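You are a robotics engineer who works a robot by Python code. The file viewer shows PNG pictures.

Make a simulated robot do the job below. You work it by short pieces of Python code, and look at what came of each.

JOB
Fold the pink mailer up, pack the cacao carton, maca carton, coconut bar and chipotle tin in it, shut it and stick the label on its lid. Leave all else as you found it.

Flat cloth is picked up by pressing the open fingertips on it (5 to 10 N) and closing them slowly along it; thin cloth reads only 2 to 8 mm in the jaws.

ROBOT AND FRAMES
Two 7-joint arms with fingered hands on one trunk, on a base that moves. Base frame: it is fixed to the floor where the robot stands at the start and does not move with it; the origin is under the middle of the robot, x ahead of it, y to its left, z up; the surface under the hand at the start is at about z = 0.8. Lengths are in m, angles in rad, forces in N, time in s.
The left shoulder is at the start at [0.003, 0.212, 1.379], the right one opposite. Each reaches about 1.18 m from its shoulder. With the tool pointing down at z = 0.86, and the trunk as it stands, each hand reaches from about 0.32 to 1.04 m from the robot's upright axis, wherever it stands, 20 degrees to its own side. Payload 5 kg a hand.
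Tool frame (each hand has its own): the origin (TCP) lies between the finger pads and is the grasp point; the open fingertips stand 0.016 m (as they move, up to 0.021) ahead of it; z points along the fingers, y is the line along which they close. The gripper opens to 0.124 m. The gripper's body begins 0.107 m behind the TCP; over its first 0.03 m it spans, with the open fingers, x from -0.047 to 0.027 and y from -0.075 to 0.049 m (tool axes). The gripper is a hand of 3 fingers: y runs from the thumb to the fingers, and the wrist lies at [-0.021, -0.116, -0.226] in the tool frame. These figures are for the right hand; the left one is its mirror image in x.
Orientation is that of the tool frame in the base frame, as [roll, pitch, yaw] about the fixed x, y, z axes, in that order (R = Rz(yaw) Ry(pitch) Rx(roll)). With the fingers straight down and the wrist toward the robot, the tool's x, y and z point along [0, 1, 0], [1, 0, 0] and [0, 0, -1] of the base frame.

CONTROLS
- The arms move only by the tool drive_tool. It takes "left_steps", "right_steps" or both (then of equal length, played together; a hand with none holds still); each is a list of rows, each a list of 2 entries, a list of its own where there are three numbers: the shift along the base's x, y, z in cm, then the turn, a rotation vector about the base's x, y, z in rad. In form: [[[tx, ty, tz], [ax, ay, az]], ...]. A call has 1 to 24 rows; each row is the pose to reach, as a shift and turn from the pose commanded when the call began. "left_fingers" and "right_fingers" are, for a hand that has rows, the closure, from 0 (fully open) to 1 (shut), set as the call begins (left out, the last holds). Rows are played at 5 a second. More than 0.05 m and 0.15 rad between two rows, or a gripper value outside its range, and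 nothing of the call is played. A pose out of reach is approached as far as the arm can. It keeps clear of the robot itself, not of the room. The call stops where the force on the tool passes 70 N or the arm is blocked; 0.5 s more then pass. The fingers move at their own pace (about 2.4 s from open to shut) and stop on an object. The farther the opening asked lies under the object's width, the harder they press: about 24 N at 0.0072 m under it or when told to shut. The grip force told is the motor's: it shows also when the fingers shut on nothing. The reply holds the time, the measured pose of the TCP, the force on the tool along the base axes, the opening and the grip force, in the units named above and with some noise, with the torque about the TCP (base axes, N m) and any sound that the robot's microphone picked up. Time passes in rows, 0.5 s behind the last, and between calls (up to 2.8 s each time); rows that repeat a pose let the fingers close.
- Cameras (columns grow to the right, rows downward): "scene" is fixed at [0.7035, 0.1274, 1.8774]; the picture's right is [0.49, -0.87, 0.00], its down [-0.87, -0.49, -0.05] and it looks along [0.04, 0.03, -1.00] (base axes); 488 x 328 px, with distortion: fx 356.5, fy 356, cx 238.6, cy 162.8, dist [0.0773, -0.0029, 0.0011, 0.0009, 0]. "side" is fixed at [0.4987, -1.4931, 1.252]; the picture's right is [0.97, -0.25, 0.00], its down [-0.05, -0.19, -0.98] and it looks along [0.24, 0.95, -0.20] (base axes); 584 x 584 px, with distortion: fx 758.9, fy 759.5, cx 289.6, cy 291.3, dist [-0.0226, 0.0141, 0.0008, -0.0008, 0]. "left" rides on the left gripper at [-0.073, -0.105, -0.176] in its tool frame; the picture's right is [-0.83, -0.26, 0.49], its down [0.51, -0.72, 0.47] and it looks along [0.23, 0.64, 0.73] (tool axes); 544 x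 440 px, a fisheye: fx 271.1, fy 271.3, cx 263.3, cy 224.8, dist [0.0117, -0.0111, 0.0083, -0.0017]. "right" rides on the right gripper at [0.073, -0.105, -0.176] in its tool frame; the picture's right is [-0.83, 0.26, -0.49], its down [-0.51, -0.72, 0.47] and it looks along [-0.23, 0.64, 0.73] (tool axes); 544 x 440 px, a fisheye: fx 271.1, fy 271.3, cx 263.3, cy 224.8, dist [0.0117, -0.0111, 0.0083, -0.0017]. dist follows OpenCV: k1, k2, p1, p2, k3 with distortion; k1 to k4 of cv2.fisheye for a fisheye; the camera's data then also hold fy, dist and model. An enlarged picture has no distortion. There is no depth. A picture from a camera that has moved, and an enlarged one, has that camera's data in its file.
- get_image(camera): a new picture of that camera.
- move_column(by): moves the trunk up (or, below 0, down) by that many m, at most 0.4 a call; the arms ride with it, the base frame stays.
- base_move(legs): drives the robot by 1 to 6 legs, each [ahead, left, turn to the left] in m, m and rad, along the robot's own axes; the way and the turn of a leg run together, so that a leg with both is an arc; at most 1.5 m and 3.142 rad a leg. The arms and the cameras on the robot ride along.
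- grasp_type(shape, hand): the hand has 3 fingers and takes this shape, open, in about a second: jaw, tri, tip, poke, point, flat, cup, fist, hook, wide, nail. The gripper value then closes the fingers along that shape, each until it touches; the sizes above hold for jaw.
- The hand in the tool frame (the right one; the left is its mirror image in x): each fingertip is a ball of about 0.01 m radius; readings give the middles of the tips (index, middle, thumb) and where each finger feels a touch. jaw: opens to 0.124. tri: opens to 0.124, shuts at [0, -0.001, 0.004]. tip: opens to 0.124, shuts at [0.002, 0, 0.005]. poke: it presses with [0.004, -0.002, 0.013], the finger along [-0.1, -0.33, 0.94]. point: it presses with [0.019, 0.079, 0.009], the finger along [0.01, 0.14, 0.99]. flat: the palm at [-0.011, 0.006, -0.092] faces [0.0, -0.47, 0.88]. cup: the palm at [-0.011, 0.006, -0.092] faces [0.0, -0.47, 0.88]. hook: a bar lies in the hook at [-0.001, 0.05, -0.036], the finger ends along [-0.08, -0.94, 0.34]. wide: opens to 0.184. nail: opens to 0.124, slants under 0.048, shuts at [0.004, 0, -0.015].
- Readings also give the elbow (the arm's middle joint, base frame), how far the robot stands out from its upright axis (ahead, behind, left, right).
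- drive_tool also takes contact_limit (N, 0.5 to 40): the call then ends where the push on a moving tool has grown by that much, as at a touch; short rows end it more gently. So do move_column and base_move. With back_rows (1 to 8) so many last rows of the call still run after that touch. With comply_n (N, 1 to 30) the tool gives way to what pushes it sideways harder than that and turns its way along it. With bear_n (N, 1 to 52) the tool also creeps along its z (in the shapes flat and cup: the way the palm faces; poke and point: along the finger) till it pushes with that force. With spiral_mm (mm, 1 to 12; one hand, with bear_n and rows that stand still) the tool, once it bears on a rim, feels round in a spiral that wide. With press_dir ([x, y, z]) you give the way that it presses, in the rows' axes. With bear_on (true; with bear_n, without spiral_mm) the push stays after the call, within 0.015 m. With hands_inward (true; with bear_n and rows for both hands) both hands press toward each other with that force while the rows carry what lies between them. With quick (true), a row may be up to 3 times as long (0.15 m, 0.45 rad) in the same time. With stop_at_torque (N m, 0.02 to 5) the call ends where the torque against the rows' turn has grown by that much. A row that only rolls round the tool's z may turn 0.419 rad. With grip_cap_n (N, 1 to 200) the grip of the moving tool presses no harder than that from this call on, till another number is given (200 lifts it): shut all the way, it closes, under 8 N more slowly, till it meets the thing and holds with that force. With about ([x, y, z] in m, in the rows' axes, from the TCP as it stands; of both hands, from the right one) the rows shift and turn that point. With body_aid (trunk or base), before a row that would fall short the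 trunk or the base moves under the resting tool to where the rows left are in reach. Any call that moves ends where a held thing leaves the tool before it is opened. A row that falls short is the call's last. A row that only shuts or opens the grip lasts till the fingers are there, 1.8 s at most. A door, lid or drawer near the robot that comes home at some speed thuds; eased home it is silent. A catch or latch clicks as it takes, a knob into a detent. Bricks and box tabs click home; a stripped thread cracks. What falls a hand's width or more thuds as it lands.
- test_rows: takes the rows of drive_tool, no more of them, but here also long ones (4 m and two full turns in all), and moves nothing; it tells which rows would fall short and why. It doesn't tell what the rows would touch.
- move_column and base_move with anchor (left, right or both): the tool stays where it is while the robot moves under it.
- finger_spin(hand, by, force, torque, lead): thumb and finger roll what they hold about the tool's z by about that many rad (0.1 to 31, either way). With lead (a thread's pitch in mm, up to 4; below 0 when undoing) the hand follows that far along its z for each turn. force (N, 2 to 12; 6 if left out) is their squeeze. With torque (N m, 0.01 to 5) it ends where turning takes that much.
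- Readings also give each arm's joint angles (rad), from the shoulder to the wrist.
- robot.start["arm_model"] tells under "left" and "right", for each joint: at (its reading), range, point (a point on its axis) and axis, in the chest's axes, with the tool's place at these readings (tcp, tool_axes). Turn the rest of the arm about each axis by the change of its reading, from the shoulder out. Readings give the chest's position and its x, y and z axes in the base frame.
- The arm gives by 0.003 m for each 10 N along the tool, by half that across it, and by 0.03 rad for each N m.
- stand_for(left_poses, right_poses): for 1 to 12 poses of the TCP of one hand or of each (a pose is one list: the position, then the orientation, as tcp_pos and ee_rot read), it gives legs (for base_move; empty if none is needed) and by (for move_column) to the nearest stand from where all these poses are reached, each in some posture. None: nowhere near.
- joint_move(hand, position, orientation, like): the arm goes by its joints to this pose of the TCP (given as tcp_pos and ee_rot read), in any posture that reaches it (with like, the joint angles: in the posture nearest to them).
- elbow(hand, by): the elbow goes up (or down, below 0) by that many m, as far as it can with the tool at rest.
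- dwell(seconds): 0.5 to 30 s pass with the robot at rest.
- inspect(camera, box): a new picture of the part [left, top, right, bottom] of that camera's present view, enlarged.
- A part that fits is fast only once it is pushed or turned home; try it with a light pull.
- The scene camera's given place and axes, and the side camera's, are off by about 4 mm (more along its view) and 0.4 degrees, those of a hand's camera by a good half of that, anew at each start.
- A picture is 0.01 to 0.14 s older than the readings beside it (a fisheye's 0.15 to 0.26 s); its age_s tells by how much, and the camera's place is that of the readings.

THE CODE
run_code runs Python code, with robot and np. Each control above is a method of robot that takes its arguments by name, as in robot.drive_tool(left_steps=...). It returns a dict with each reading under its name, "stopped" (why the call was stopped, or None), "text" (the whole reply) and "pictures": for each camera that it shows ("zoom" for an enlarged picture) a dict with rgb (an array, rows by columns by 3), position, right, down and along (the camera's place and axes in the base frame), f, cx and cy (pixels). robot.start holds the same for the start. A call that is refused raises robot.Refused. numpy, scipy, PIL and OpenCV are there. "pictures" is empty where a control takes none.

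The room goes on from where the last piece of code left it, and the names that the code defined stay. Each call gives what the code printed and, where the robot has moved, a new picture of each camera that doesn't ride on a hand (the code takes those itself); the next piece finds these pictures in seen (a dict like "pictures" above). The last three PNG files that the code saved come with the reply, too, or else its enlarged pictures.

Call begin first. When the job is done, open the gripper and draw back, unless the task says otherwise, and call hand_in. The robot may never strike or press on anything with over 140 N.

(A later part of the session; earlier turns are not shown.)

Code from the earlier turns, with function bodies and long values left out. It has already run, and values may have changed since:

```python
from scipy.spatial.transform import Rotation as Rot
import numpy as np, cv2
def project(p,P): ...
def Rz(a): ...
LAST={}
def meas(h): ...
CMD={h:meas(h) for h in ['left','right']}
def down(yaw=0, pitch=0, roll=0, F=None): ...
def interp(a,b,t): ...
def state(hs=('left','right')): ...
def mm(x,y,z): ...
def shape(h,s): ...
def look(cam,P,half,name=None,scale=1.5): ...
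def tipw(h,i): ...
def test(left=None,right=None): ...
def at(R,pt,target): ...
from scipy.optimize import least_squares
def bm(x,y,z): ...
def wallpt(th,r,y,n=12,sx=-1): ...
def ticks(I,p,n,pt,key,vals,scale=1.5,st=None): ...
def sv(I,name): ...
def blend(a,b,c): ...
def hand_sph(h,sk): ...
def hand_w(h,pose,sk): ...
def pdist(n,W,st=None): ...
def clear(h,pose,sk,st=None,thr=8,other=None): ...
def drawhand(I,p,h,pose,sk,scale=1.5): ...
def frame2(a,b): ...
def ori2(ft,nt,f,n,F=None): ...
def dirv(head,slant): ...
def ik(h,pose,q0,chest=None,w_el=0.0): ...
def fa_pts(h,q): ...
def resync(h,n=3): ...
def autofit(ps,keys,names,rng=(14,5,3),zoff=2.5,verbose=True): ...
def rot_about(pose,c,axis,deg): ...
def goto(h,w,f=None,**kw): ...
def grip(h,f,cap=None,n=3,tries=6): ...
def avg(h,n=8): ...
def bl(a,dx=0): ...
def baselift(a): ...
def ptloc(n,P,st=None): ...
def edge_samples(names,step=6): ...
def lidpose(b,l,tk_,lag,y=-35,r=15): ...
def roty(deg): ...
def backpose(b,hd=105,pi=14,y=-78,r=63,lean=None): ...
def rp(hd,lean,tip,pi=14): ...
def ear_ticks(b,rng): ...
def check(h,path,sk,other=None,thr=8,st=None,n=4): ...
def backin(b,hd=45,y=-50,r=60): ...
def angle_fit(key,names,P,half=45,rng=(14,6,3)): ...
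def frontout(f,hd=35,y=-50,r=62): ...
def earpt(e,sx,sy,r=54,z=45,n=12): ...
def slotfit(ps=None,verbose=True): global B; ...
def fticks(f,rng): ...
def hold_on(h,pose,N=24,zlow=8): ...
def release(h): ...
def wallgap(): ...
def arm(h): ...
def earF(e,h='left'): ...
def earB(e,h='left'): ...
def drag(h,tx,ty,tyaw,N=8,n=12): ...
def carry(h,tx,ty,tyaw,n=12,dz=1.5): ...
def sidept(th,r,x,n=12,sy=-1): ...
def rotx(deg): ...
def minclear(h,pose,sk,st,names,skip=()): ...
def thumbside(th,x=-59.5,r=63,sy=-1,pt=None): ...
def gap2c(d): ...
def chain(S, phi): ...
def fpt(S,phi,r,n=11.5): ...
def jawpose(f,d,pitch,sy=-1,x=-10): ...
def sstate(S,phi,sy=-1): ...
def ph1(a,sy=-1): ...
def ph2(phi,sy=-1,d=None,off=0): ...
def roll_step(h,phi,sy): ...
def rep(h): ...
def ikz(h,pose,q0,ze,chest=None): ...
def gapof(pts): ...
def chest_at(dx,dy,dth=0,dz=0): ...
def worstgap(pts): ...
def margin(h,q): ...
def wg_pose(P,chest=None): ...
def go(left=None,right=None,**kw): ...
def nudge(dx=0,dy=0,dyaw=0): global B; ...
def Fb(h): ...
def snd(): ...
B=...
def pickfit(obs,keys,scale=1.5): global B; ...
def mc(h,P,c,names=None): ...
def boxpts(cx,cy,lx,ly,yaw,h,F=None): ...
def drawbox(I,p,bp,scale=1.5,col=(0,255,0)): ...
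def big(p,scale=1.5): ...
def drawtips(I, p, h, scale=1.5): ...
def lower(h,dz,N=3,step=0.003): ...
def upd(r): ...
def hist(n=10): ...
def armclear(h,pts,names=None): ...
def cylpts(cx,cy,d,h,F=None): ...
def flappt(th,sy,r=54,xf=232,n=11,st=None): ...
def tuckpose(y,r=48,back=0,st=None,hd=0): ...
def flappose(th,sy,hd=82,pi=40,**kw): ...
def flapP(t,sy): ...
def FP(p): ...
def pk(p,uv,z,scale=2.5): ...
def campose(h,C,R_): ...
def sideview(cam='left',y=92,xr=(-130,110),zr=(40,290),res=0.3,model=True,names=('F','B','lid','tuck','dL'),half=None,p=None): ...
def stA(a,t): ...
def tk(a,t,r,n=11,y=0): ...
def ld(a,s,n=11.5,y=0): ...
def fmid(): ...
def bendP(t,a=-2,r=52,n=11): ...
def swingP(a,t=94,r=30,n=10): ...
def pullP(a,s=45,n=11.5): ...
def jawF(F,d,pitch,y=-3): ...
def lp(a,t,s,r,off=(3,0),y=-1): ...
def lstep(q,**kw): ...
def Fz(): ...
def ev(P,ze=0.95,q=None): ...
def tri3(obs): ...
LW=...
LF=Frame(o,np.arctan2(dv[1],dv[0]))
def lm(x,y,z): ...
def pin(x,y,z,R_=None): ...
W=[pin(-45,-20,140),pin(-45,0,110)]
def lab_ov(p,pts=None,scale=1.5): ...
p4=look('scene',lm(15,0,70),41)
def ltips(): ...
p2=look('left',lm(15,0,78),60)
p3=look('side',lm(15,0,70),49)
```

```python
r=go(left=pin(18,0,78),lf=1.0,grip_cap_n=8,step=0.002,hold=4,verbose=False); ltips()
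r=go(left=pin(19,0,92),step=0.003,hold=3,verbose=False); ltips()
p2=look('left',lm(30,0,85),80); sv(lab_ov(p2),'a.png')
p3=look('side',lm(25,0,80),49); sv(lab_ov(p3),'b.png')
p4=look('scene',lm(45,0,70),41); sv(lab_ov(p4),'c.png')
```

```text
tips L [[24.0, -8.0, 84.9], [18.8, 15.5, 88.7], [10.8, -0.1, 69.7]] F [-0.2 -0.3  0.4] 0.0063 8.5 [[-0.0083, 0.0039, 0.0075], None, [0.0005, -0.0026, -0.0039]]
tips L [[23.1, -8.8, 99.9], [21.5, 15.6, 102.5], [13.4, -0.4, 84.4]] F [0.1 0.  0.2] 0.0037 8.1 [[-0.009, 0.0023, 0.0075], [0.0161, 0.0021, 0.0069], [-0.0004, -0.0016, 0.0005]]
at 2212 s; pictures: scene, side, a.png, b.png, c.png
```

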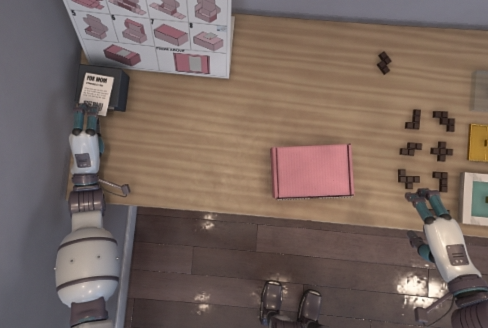

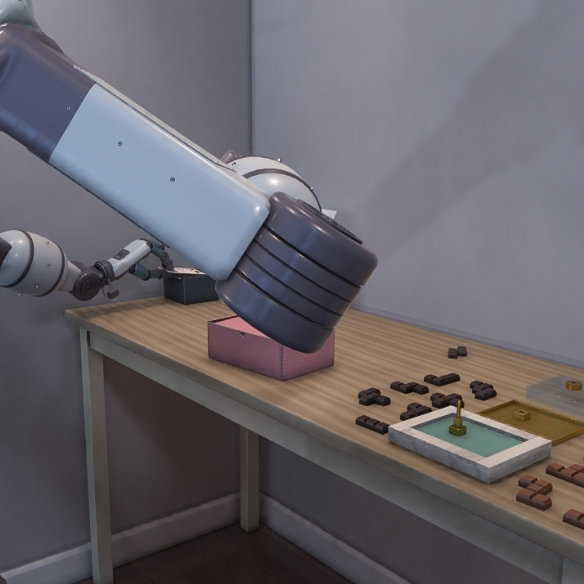

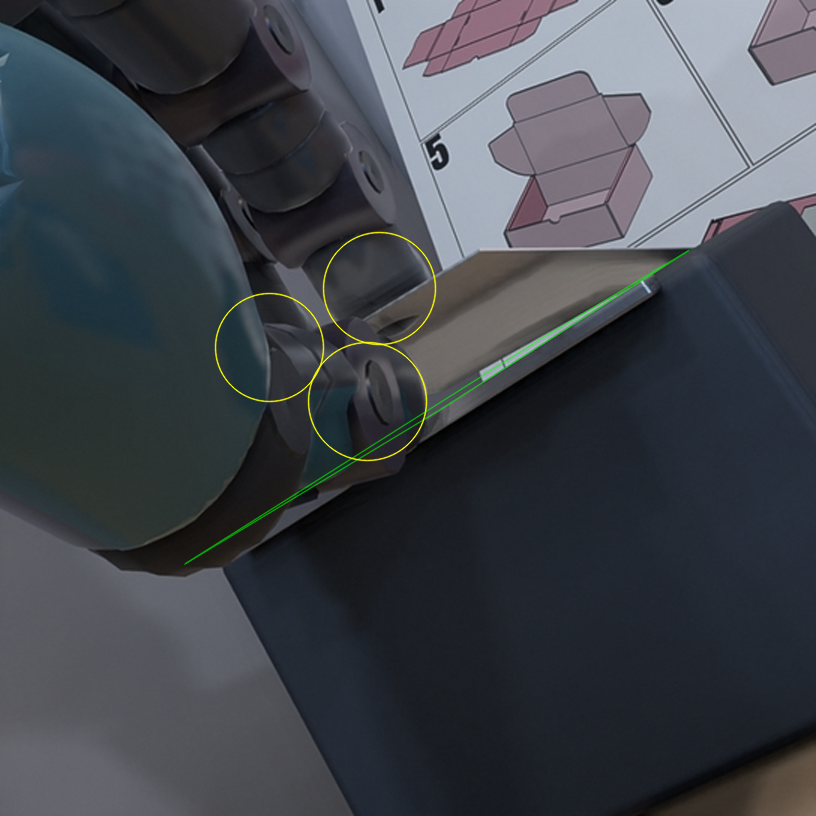

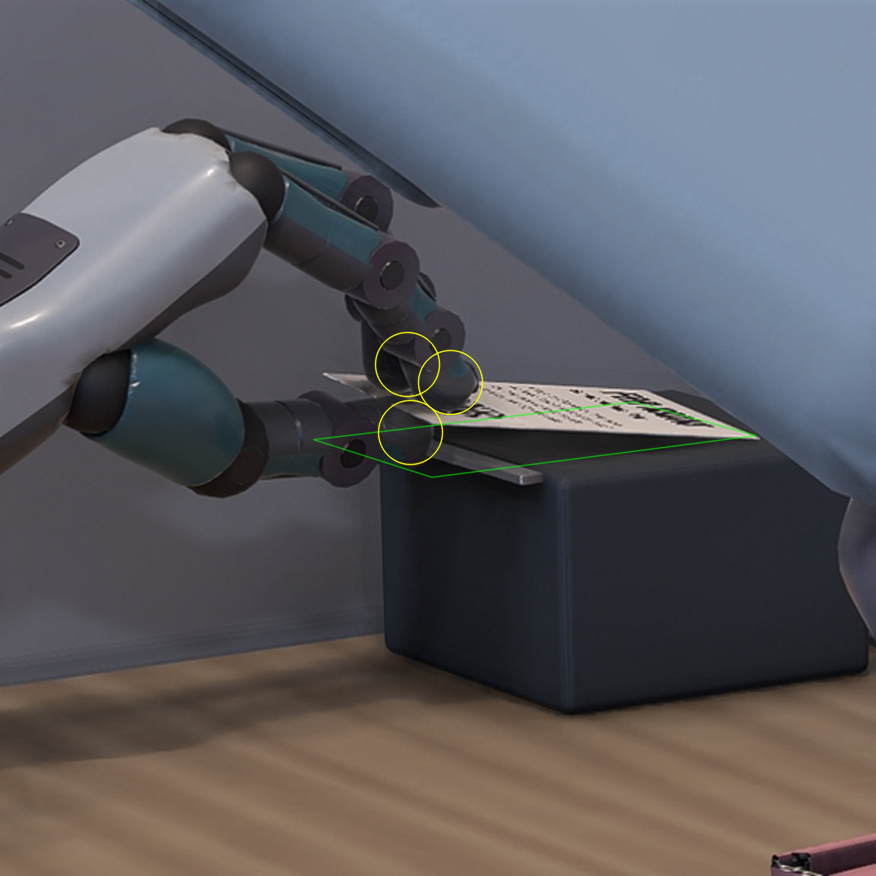

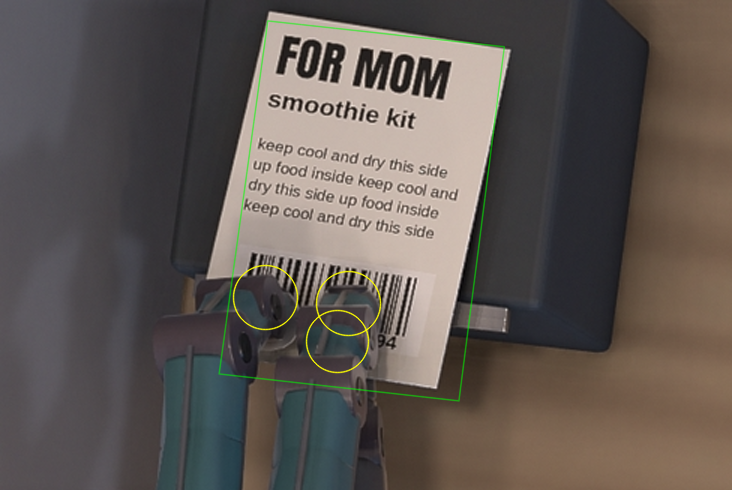

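```python
r=go(left=pin(22,-2,110),step=0.004,hold=2,verbose=False); ltips()
r=go(left=pin(24,-5,130),step=0.004,hold=2,verbose=False); ltips()
r=go(left=pin(15,-20,165),step=0.006,hold=3,verbose=False); ltips(); print(wallgap())
p2=look('left',lm(50,-20,150),110); sv(big(p2),'a.png')
p3=look('side',lm(45,-20,130),49); sv(big(p3),'b.png')
p4=look('scene',lm(55,-20,130),41); sv(big(p4),'c.png')
```

```text
tips L [[25.3, -12.5, 116.5], [23.7, 11.9, 119.1], [15.4, -5.8, 103.3]] F [0.  0.2 0.2] 0.0043 8.4 [[-0.0088, 0.0008, 0.0052], [0.0159, 0.0005, 0.0045], [-0.0007, -0.0002, 0.001]]
tips L [[27.6, -13.1, 136.8], [25.9, 11.3, 139.5], [17.6, -6.3, 123.6]] F [-0.2  0.  -0.1] 0.0043 8.2 [[-0.0097, 0.0008, 0.0037], [0.0159, 0.0018, 0.0032], [-0.001, 0.0006, 0.0035]]
tips L [[19.5, -28.5, 172.1], [15.5, -4.1, 174.6], [9.5, -21.8, 158.9]] F [-0.1  0.1  0.4] 0.0037 8.0 [[-0.0094, 0.0015, 0.0041], [0.0155, 0.0009, 0.0029], [-0.0012, -0.0003, 0.0033]]
69.61194091416999
at 2217 s; pictures: scene, side, a.png, b.png, c.png
```

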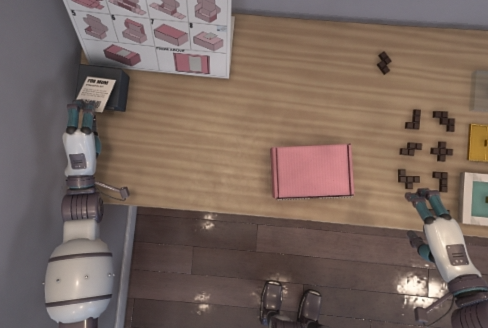

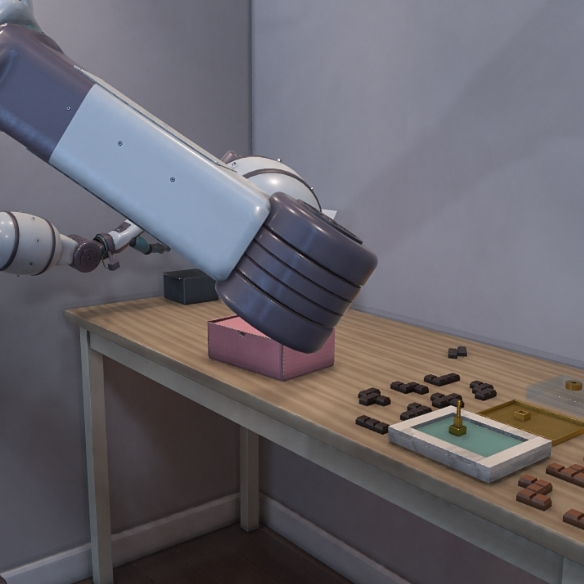

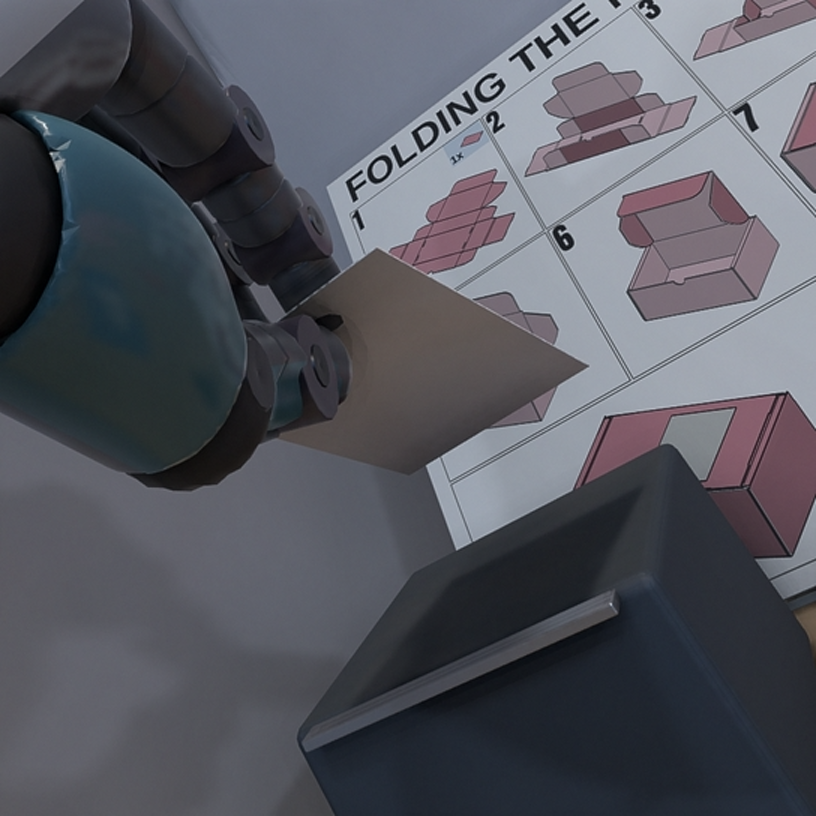

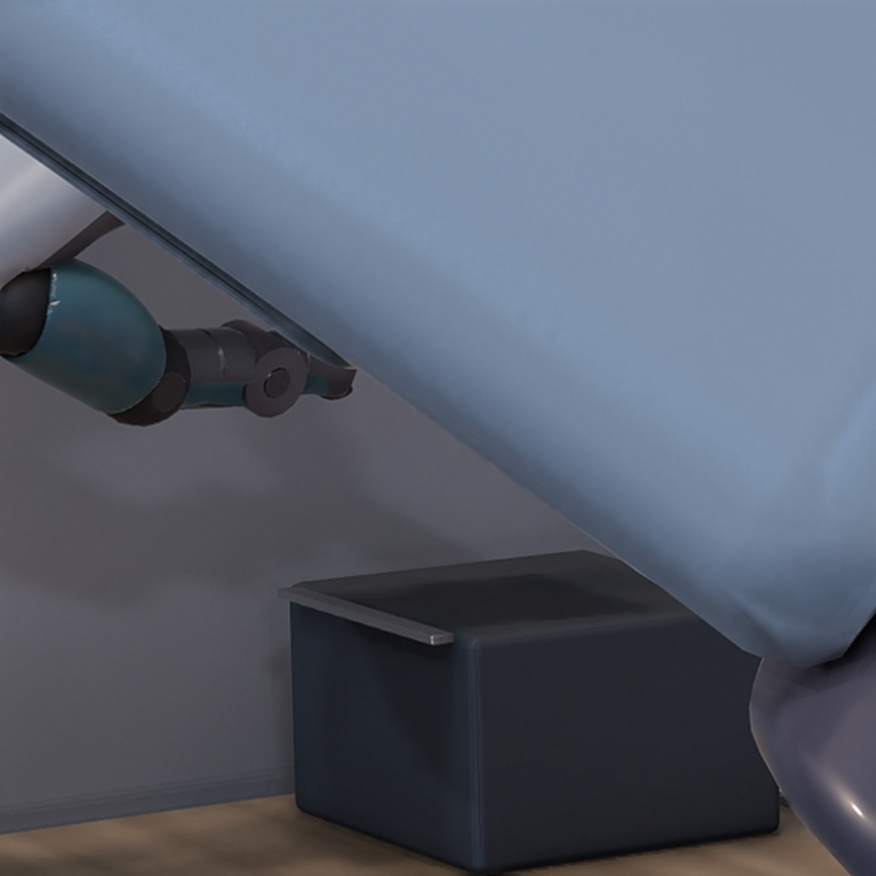

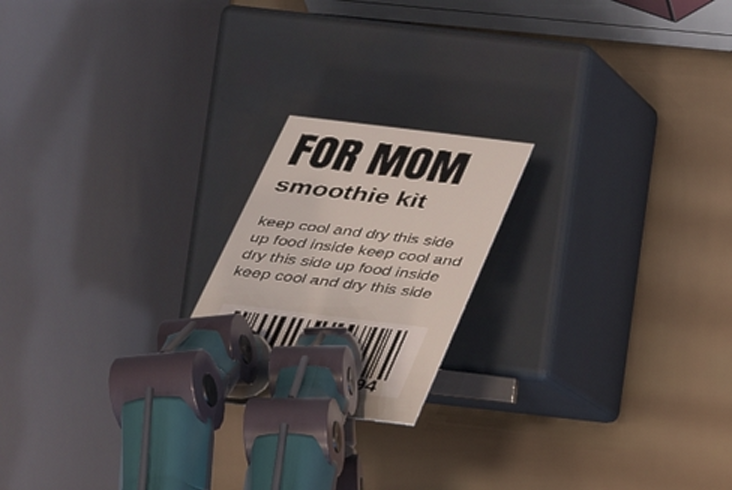

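```python
LC=np.array([[114,38,0],[114,-38,0],[0,-38,0],[0,38,0]])/1000.
def fitlab(obs,x0):
    def res(x):
        Q=LC@Rot.from_rotvec(x[3:]).as_matrix().T+x[:3]
        return np.concatenate([project(p,Q[i])[0]-((np.array(uv)+.5)/1.5-.5) for p,i,uv in obs])
    so=least_squares(res,x0); print('res',so.fun.round(1)); return so.x[:3],Rot.from_rotvec(so.x[3:]).as_matrix()
x0=np.r_[lm(0,-20,173),Rot.from_matrix(LF.R@Rot.from_rotvec([0,0.45,0]).as_matrix()).as_rotvec()]
lo_,lR=fitlab([(p2,2,(379,249)),(p2,1,(589,366)),(p2,0,(410,475)),(p4,0,(289,115)),(p4,1,(535,144)),(p4,2,(415,426))],x0)
resync('left',2); hp,hR=CMD['left']
LT=(hR.T@(lo_-hp),hR.T@lR); print((LT[0]*1000).round(1),LT[1].round(3)); print((LF.l(LC@lR.T+lo_)*1000).round(1))
def labpose(xf,yf,zf,tilt,yaw=0):
    # hand pose that puts the label's far-edge middle at B(xf,yf,zf), sloping down to the far end by tilt
    Rl=B.R@Rz(np.radians(yaw))@Rot.from_rotvec([0,np.radians(tilt),0]).as_matrix(); o=bm(xf,yf,zf)-Rl@[0.114,0,0]
    Rh=Rl@LT[1].T; return (o-Rh@LT[0],Rh)
P=labpose(57.5,-20,81,20); print(B.l(P[0])*1000,B.lv(P[1][:,2]).round(2),B.lv(P[1][:,1]).round(2)); ev(P,q=np.array(LAST['left_joint angles']))
Ph=labpose(57.5,-20,135,24)
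W=[(mm(-50,470,185),CMD['left'][1]),interp((mm(-50,470,185),CMD['left'][1]),Ph,0.5),Ph]
test(left=W+[P]); print([np.round(wg_pose(w),3) for w in W])
```

```text
res [-0.1 -0.7  2.4 -0.3 -1.   1.1 -0.  -0.9 -0.9 -0.9 -0.4  1.3]
[  3.6  -2.5 -13. ] [[-0.193  0.981  0.005]
 [-0.037 -0.013  0.999]
 [ 0.98   0.193  0.039]]
[[ 98.1  16.2 113.8]
 [ 97.1 -59.7 115.3]
 [ -2.3 -57.4 171.1]
 [ -1.3  18.6 169.6]]
[-36.032  -21.0747 118.2062] [ 0.93  0.19 -0.3 ] [ 0.31 -0.01  0.95]
  gap 331 D 0.641 err 0.0 0.000 [ 0.23  0.48 -0.87  1.76  1.6   1.33 -1.46] elbow [-601.  152.  150.] wrist [-303. -168.   77.]
every row is in reach
left fingertips at the last pose, as now bent (base frame): [[0.821, -0.078, 0.924], [0.804, -0.06, 0.926], [0.81, -0.076, 0.909]]
[array([96.263,  0.719]), array([139.25 ,   0.583]), array([310.611,   0.582])]
at 2218 s; pictures: scene, side
```

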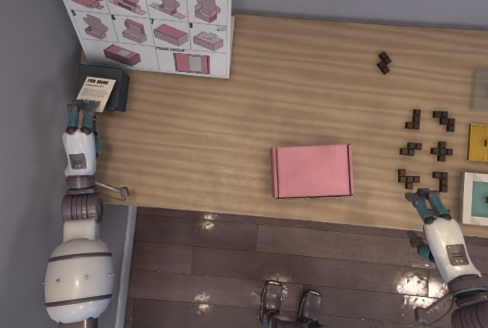

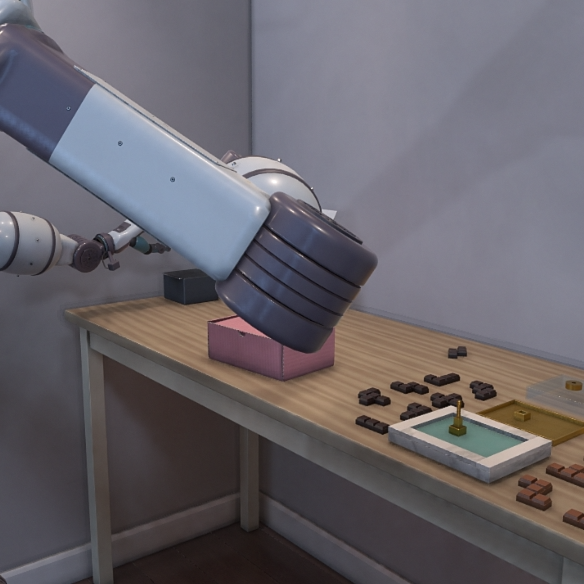

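```python
r=goto('left',W,step=0.022); state(('left',)); ltips(); snd()
def labw():
    p,R_=meas('left'); return LC@(R_@LT[1]).T+p+R_@LT[0]
print((B.l(labw())*1000).round(1))
p2=look('left',bm(10,-20,120),130); sv(lab_ov(p2,labw()),'a.png')
p4=look('scene',bm(0,-10,100),50); sv(lab_ov(p4,labw()),'c.png')
```

```text
left M [-66.  -79.3 178. ] err [-0.  0.  0.] 0.000 F [-0.3 -0.6  0.4] w 0.0028 g 8.4 q [ 0.02  0.23 -0.48  1.93  1.52  0.93 -1.67]
tips L [[-106.8, -654.9, 183.0], [-115.4, -632.0, 186.8], [-116.8, -648.8, 167.6]] F [ 0.3  0.2 -0.1] 0.0028 8.4 [[-0.0084, 0.0, 0.0037], [0.0164, -0.0005, 0.0032], [-0.0003, 0.0005, 0.002]]
[[ 57.5  16.6 134.4]
 [ 56.9 -59.4 134.6]
 [-47.3 -58.4 180.8]
 [-46.7  17.6 180.6]]
at 2227 s; pictures: scene, side, a.png, c.png
```

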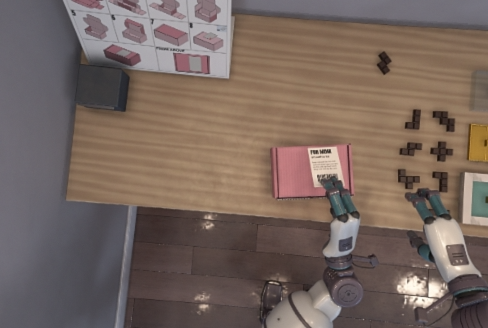

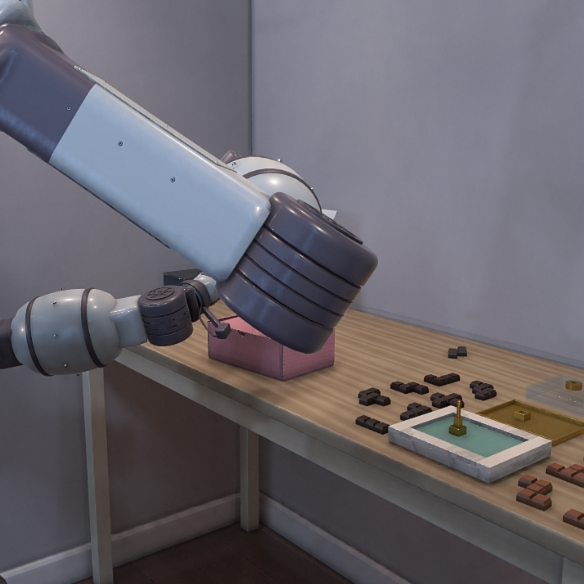

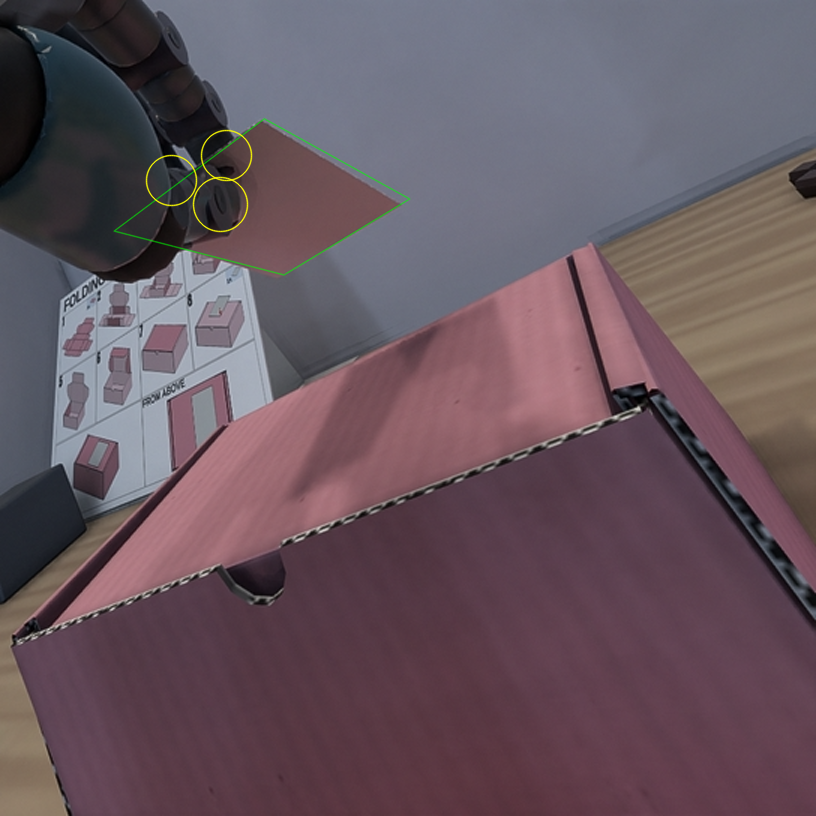

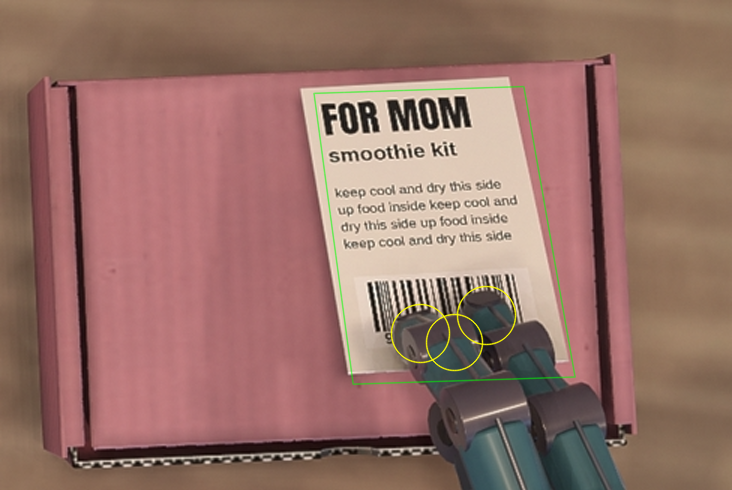

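```python
print([pk(p4,uv,80.5,1.5) for uv in [(77,84),(588,60),(92,449),(608,424)]])
r=goto('left',labpose(55,-22,92,21),step=0.006); state(('left',)); print((B.l(labw())*1000).round(1))
p2=look('left',bm(10,-20,100),110); sv(lab_ov(p2,labw()),'a.png')
p4=look('scene',bm(0,-10,90),50); sv(big(p4),'c.png')
```

```text
[array([69. , 96.1, 80.5]), array([  70.4, -100. ,   80.5]), array([-70.4,  96.8,  80.5]), array([-68.8, -99.9,  80.5])]
left M [-69.8 -81.2 131.6] err [-0.   0.6  0.8] 0.005 F [ 0.  -0.3  0.3] w 0.0033 g 7.7 q [ 0.03  0.25 -0.52  1.8   1.38  1.01 -1.49]
[[ 55.3  16.7  93.3]
 [ 55.4 -59.3  93.2]
 [-51.3 -59.4 133.5]
 [-51.3  16.6 133.6]]
at 2230 s; pictures: scene, side, a.png, c.png
```

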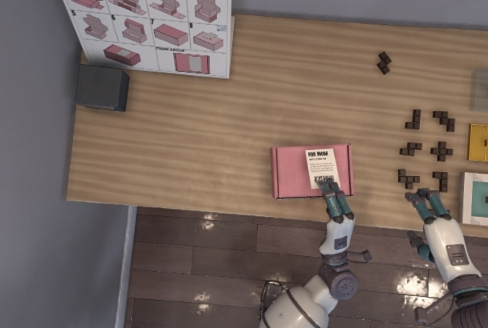

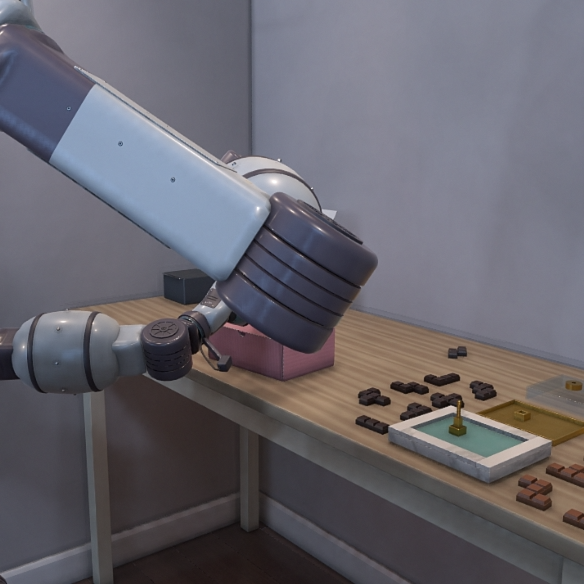

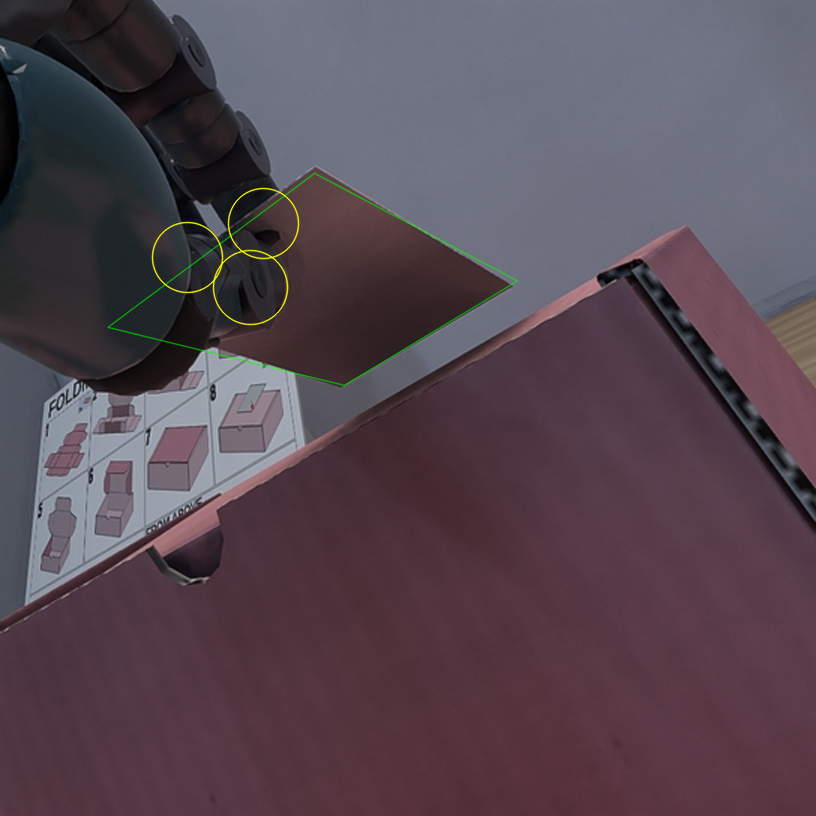

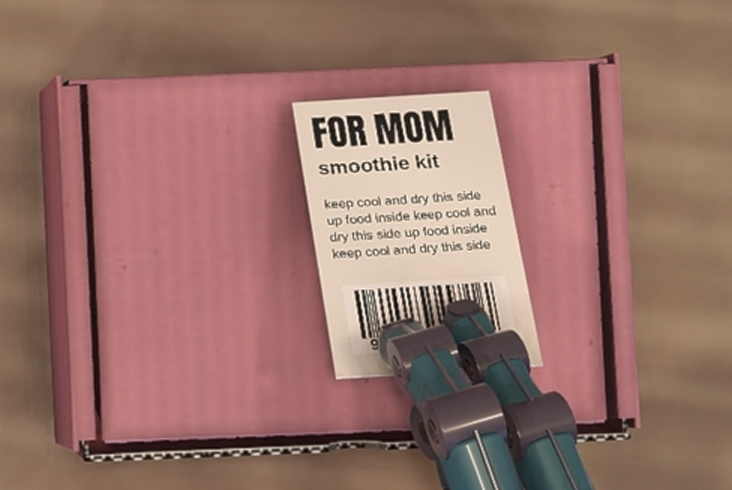

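```python
Lc=np.array([pk(p4,uv,80.5,1.5) for uv in [(88,84),(589,60),(607,419),(103,442)]]); Fe=np.array([pk(p4,uv,93,1.5) for uv in [(292,102),(490,91)]]); Ne=np.array([pk(p4,uv,133.5,1.5) for uv in [(336,379),(541,366)]])
print(Lc,Fe,Ne)
yl=np.degrees(np.arctan2((Lc[1]-Lc[0]+Lc[2]-Lc[3])[0],(Lc[0]-Lc[1]+Lc[3]-Lc[2])[1])); v=Fe.mean(0)-Ne.mean(0); yb=np.degrees(np.arctan2(v[1],v[0])); print('lid yaw',yl,'label yaw',yb,'lid centre',Lc.mean(0),'far mid',Fe.mean(0))
tx=55+(Lc.mean(0)[0]+57-Fe.mean(0)[0]); ty=-22+(Lc.mean(0)[1]-20-Fe.mean(0)[1]); print(tx,ty)
tyaw=float(np.clip(yl-yb,-3,3))
r=goto('left',labpose(tx,ty,86,20,tyaw),step=0.003); r=go(left=labpose(tx,ty,79,20,tyaw),step=0.002,hold=3,verbose=False); rep('left'); print((B.l(labw())*1000).round(1))
p2=look('left',bm(10,-20,100),110); sv(lab_ov(p2,labw()),'a.png')
p4=look('scene',bm(0,-10,90),50); sv(big(p4),'c.png'); pr=look('right',bm(0,-20,100),110); sv(big(pr),'b.png')
```

```text
[[ 68.5  96.3  80.5]
 [ 70.1 -98.7  80.5]
 [-69.1 -98.   80.5]
 [-70.1  96.8  80.5]] [[ 57.4  19.8  93. ]
 [ 58.5 -56.3  93. ]] [[-48.   16.5 133.5]
 [-46.3 -58.7 133.5]]
lid yaw 0.382162179525811 label yaw 1.5533107929316654 lid centre [-0.15 -0.9  80.5 ] far mid [ 57.95 -18.25  93.  ]
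53.9 -24.650000000000002
0.002 7.8 F [0.2 0.1 0.2] T [-0.05 -0.    0.01] [[-31.8, -32.2, 122.1], [-39.6, -24.0, 108.0]]
[[ 54.4  12.7  79.1]
 [ 53.  -63.3  79.1]
 [-53.9 -61.4 118.4]
 [-52.6  14.6 118.4]]
at 2234 s; pictures: scene, side, a.png, c.png, b.png
```

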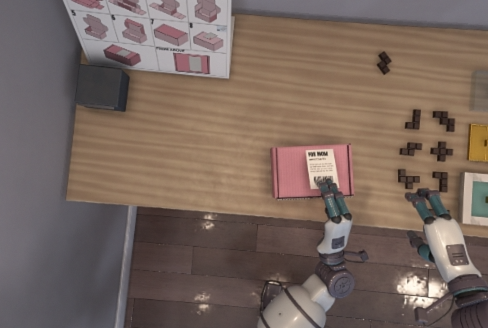

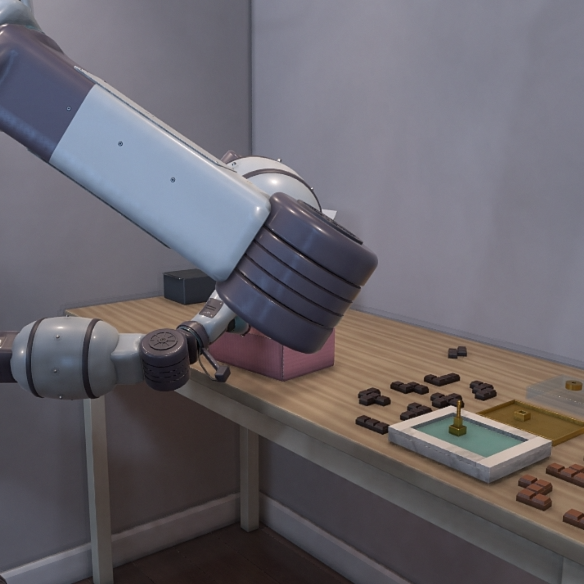

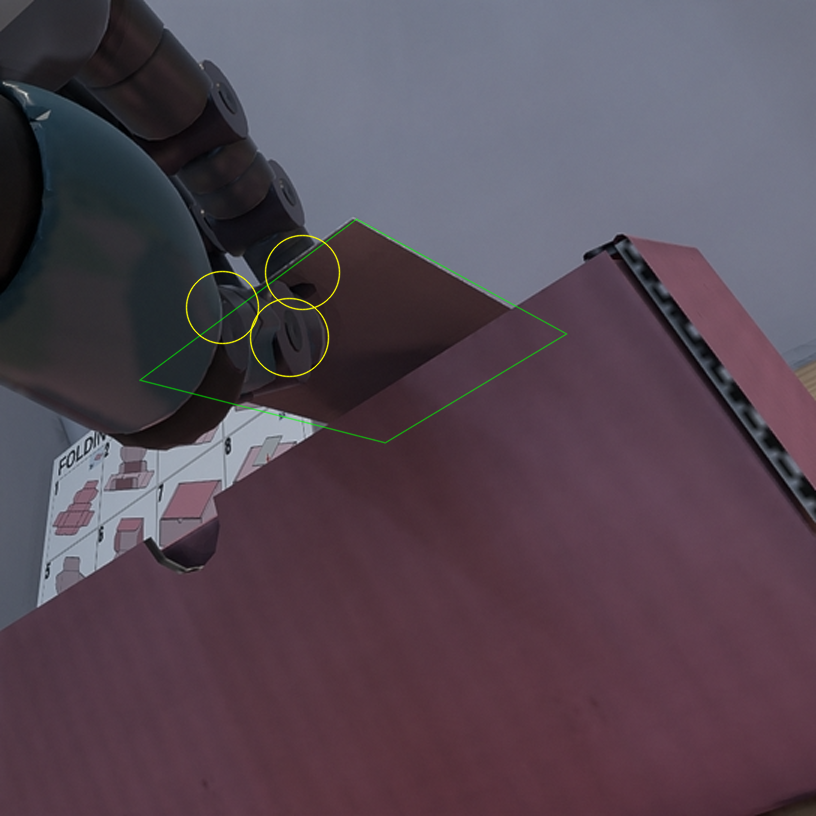

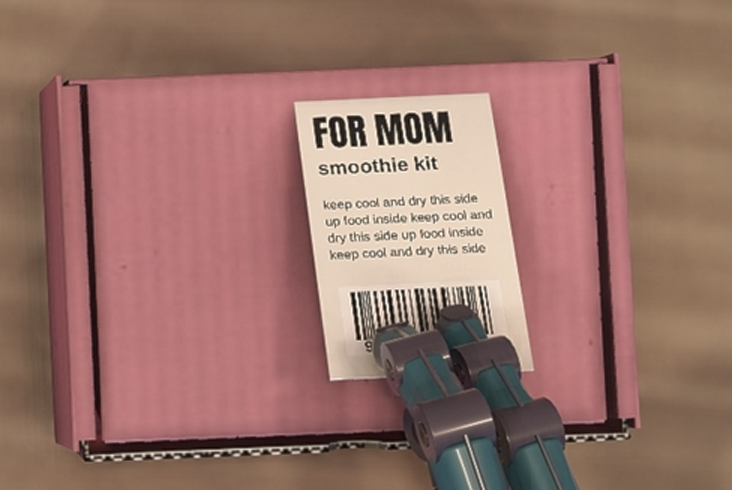

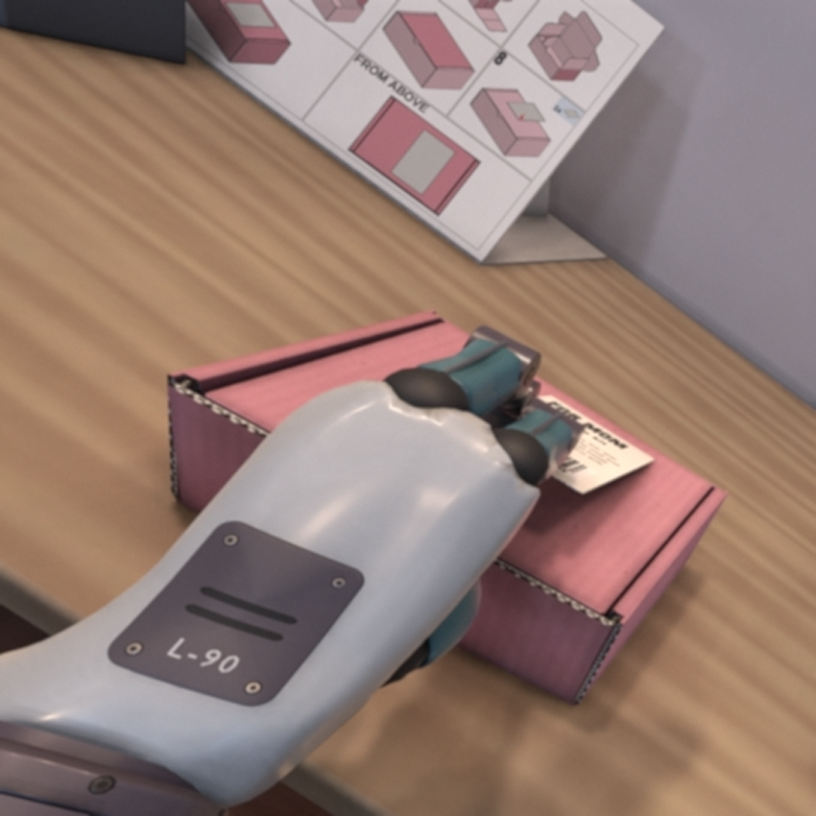

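```python
print([pk(p4,uv,81,1.5) for uv in [(294,102),(488,93)]])
shape('right','poke')
PK=np.array([0.004,-0.002,0.013])
RP=down(70,19,F=B)
def pok(x,y,z,R_=None): return at(RP if R_ is None else R_,PK,bm(x,y,z))
W=[pok(30,-200,200,down(35,19,F=B)),pok(50,-110,175),pok(49,-20,125)]
test(right=W+[pok(49,-20,80)])
P=pok(49,-20,85); print('cam',(B.l(P[0]+RP@[0.073,-0.105,-0.176])*1000).round(),'wrist',(B.l(P[0]+RP@[-0.021,-0.116,-0.226])*1000).round(),[(B.l(P[0]+RP@np.array(t))*1000).round(1) for t in LAST['right_fingertips']])
```

```text
[array([58.3, 16.7, 81. ]), array([ 58.8, -58.7,  81. ])]
  > left_touch: [[-0.0082, 0.001, 0.0033], [0.0162, 0.0, 0.0032], [0.0003, -0.0004, 0.0023]]
  > stops so far: 2
right poke [[0.0036, 0.0067, 0.0054], [-0.0122, -0.0039, -0.0511], [0.0162, 0.0003, -0.0443]] 0.0002
every row is in reach
right fingertips at the last pose, as now bent (base frame): [[0.88, -0.022, 0.888], [0.902, -0.047, 0.939], [0.873, -0.048, 0.933]]
cam [ -70. -146.  230.] wrist [   9. -203.  274.] [array([ 51.3, -14.7,  95. ]), array([ 56.5, -46.8, 145. ]), array([ 31.9, -31.3, 139.9])]
at 2236 s; pictures: scene, side
```

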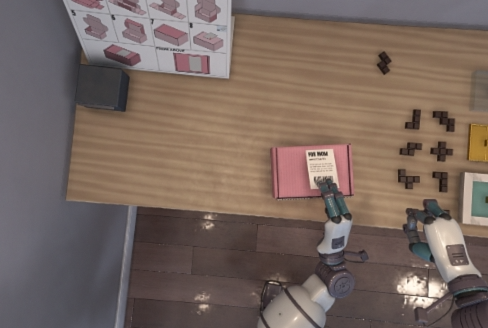

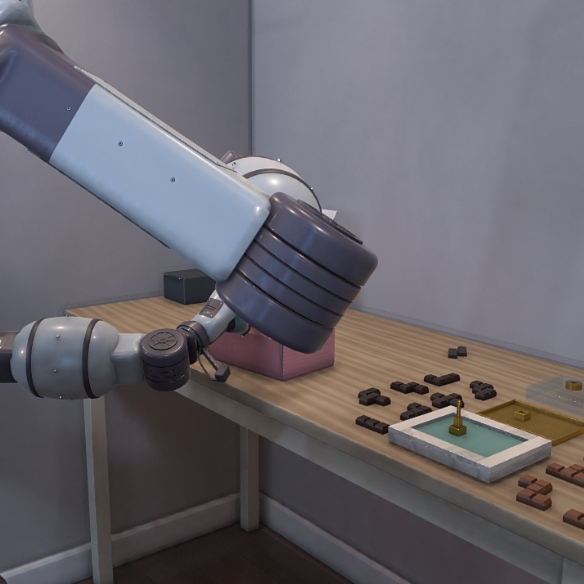

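```python
PK=np.array(LAST['right_fingertips'][0])
W=[pok(30,-200,205,down(35,19,F=B)),pok(50,-110,180),pok(50,-21,135)]
r=goto('right',W,step=0.02); r=goto('right',pok(50,-21,112),step=0.005); rep('right'); rep('left')
print((B.l(labw())*1000).round(1))
pr=look('right',bm(20,-20,95),110); sv(drawtips(big(pr),pr,'right'),'b.png')
p4=look('scene',bm(0,-10,90),50); sv(drawtips(big(p4),p4,'right'),'c.png')
```

```text
0.0002 0.1 F [ 0.2 -0.3 -0.3] T [ 0.02 -0.   -0.01] [[46.9, -26.7, 113.5], [36.0, -47.0, 162.4]]
0.002 7.4 F [-0.4  0.1  0. ] T [ 0.05 -0.02 -0.01] [[-31.6, -32.4, 121.7], [-39.4, -24.2, 107.6]]
[[ 54.6  12.5  78.7]
 [ 53.2 -63.5  78.7]
 [-53.7 -61.7 118. ]
 [-52.4  14.3 118. ]]
at 2245 s; pictures: scene, side, b.png, c.png
```

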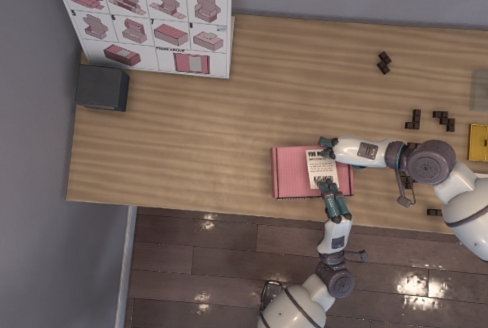

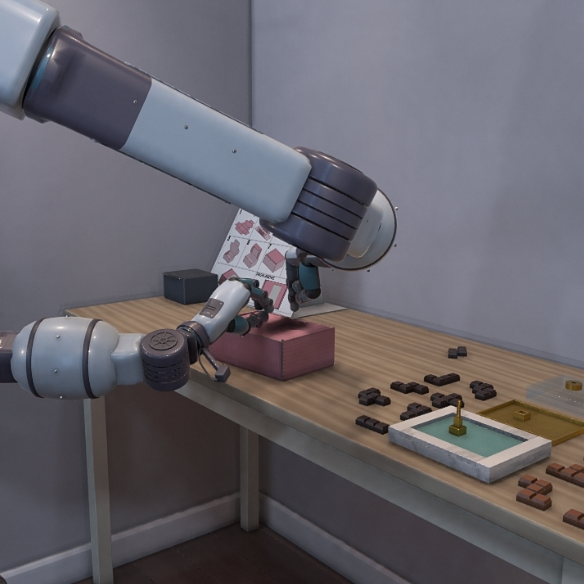

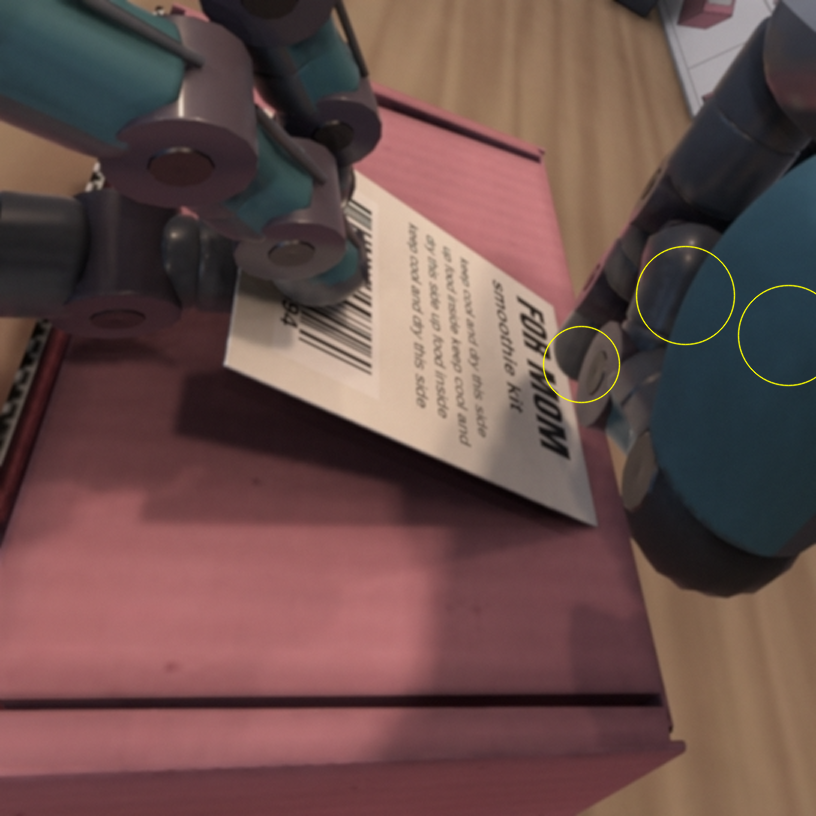

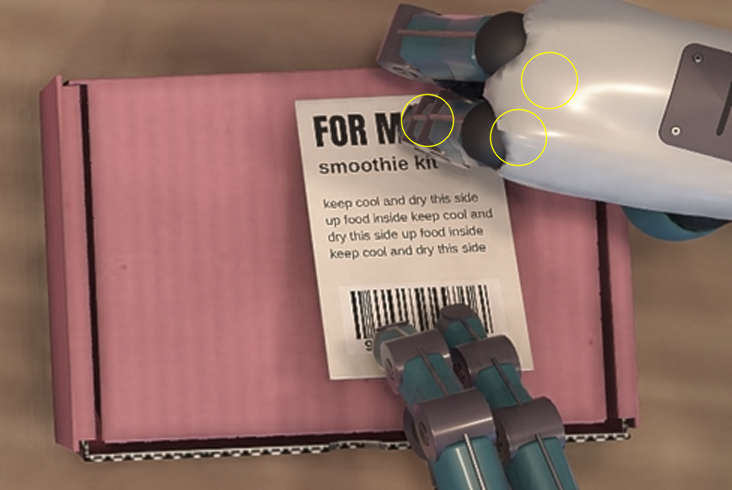

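```python
print(LAST['right_fingertips']); PK=np.array(LAST['right_fingertips'][0])
def rF(): return B.lv(LAST.get('right_mean force',LAST['right_wrist_force']))
r=go(right=pok(49,-21,102),step=0.003,hold=3,verbose=False); rep('right'); f0=rF()[2]
for z in np.arange(99,88,-1.2):
    r=go(right=pok(49,-21,z),step=0.002,hold=3,verbose=False); print(round(z,1),rF().round(1),(B.l(tipw('right',0))*1000).round(1),LAST.get('right_touch'))
    if rF()[2]-f0>1.5: break
zpin=z; rep('left')
pr=look('right',bm(10,-20,95),110); sv(big(pr),'b.png'); pd=look('side',bm(-10,-20,95),55); sv(big(pd),'a.png')
```

```text
[[0.0052, 0.0013, 0.0037], [-0.0132, -0.0046, -0.057], [0.0085, -0.004, -0.0499]]
0.0002 0.0 F [ 0.1 -0.1 -0.1] T [ 0.    0.   -0.02] [[48.8, -22.0, 103.1], [38.0, -42.3, 152.0]]
99.0 [-0.  -0.4 -0.2] [ 48.5 -22.4  99.4] None
97.8 [ 0.4 -0.2 -0.3] [ 49.7 -22.6  99.3] None
96.6 [ 0.1 -0.   0.4] [ 48.6 -22.7  96.9] None
95.4 [ 0.3 -0.5  0.1] [ 47.8 -21.4  95.7] None
94.2 [-0.3 -0.2  1.1] [ 48.6 -21.7  95.2] [[0.0071, -0.0004, 0.0117], None, None]
93.0 [-0.2 -0.2  3.3] [ 49.3 -24.3  95. ] [[0.0078, 0.0031, 0.0131], None, None]
0.002 8.3 F [ 0.3  0.1 -0.1] T [-0.01  0.03  0.01] [[-31.9, -31.9, 120.6], [-39.7, -23.4, 104.7]]
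at 2252 s; pictures: scene, side, b.png, a.png
```

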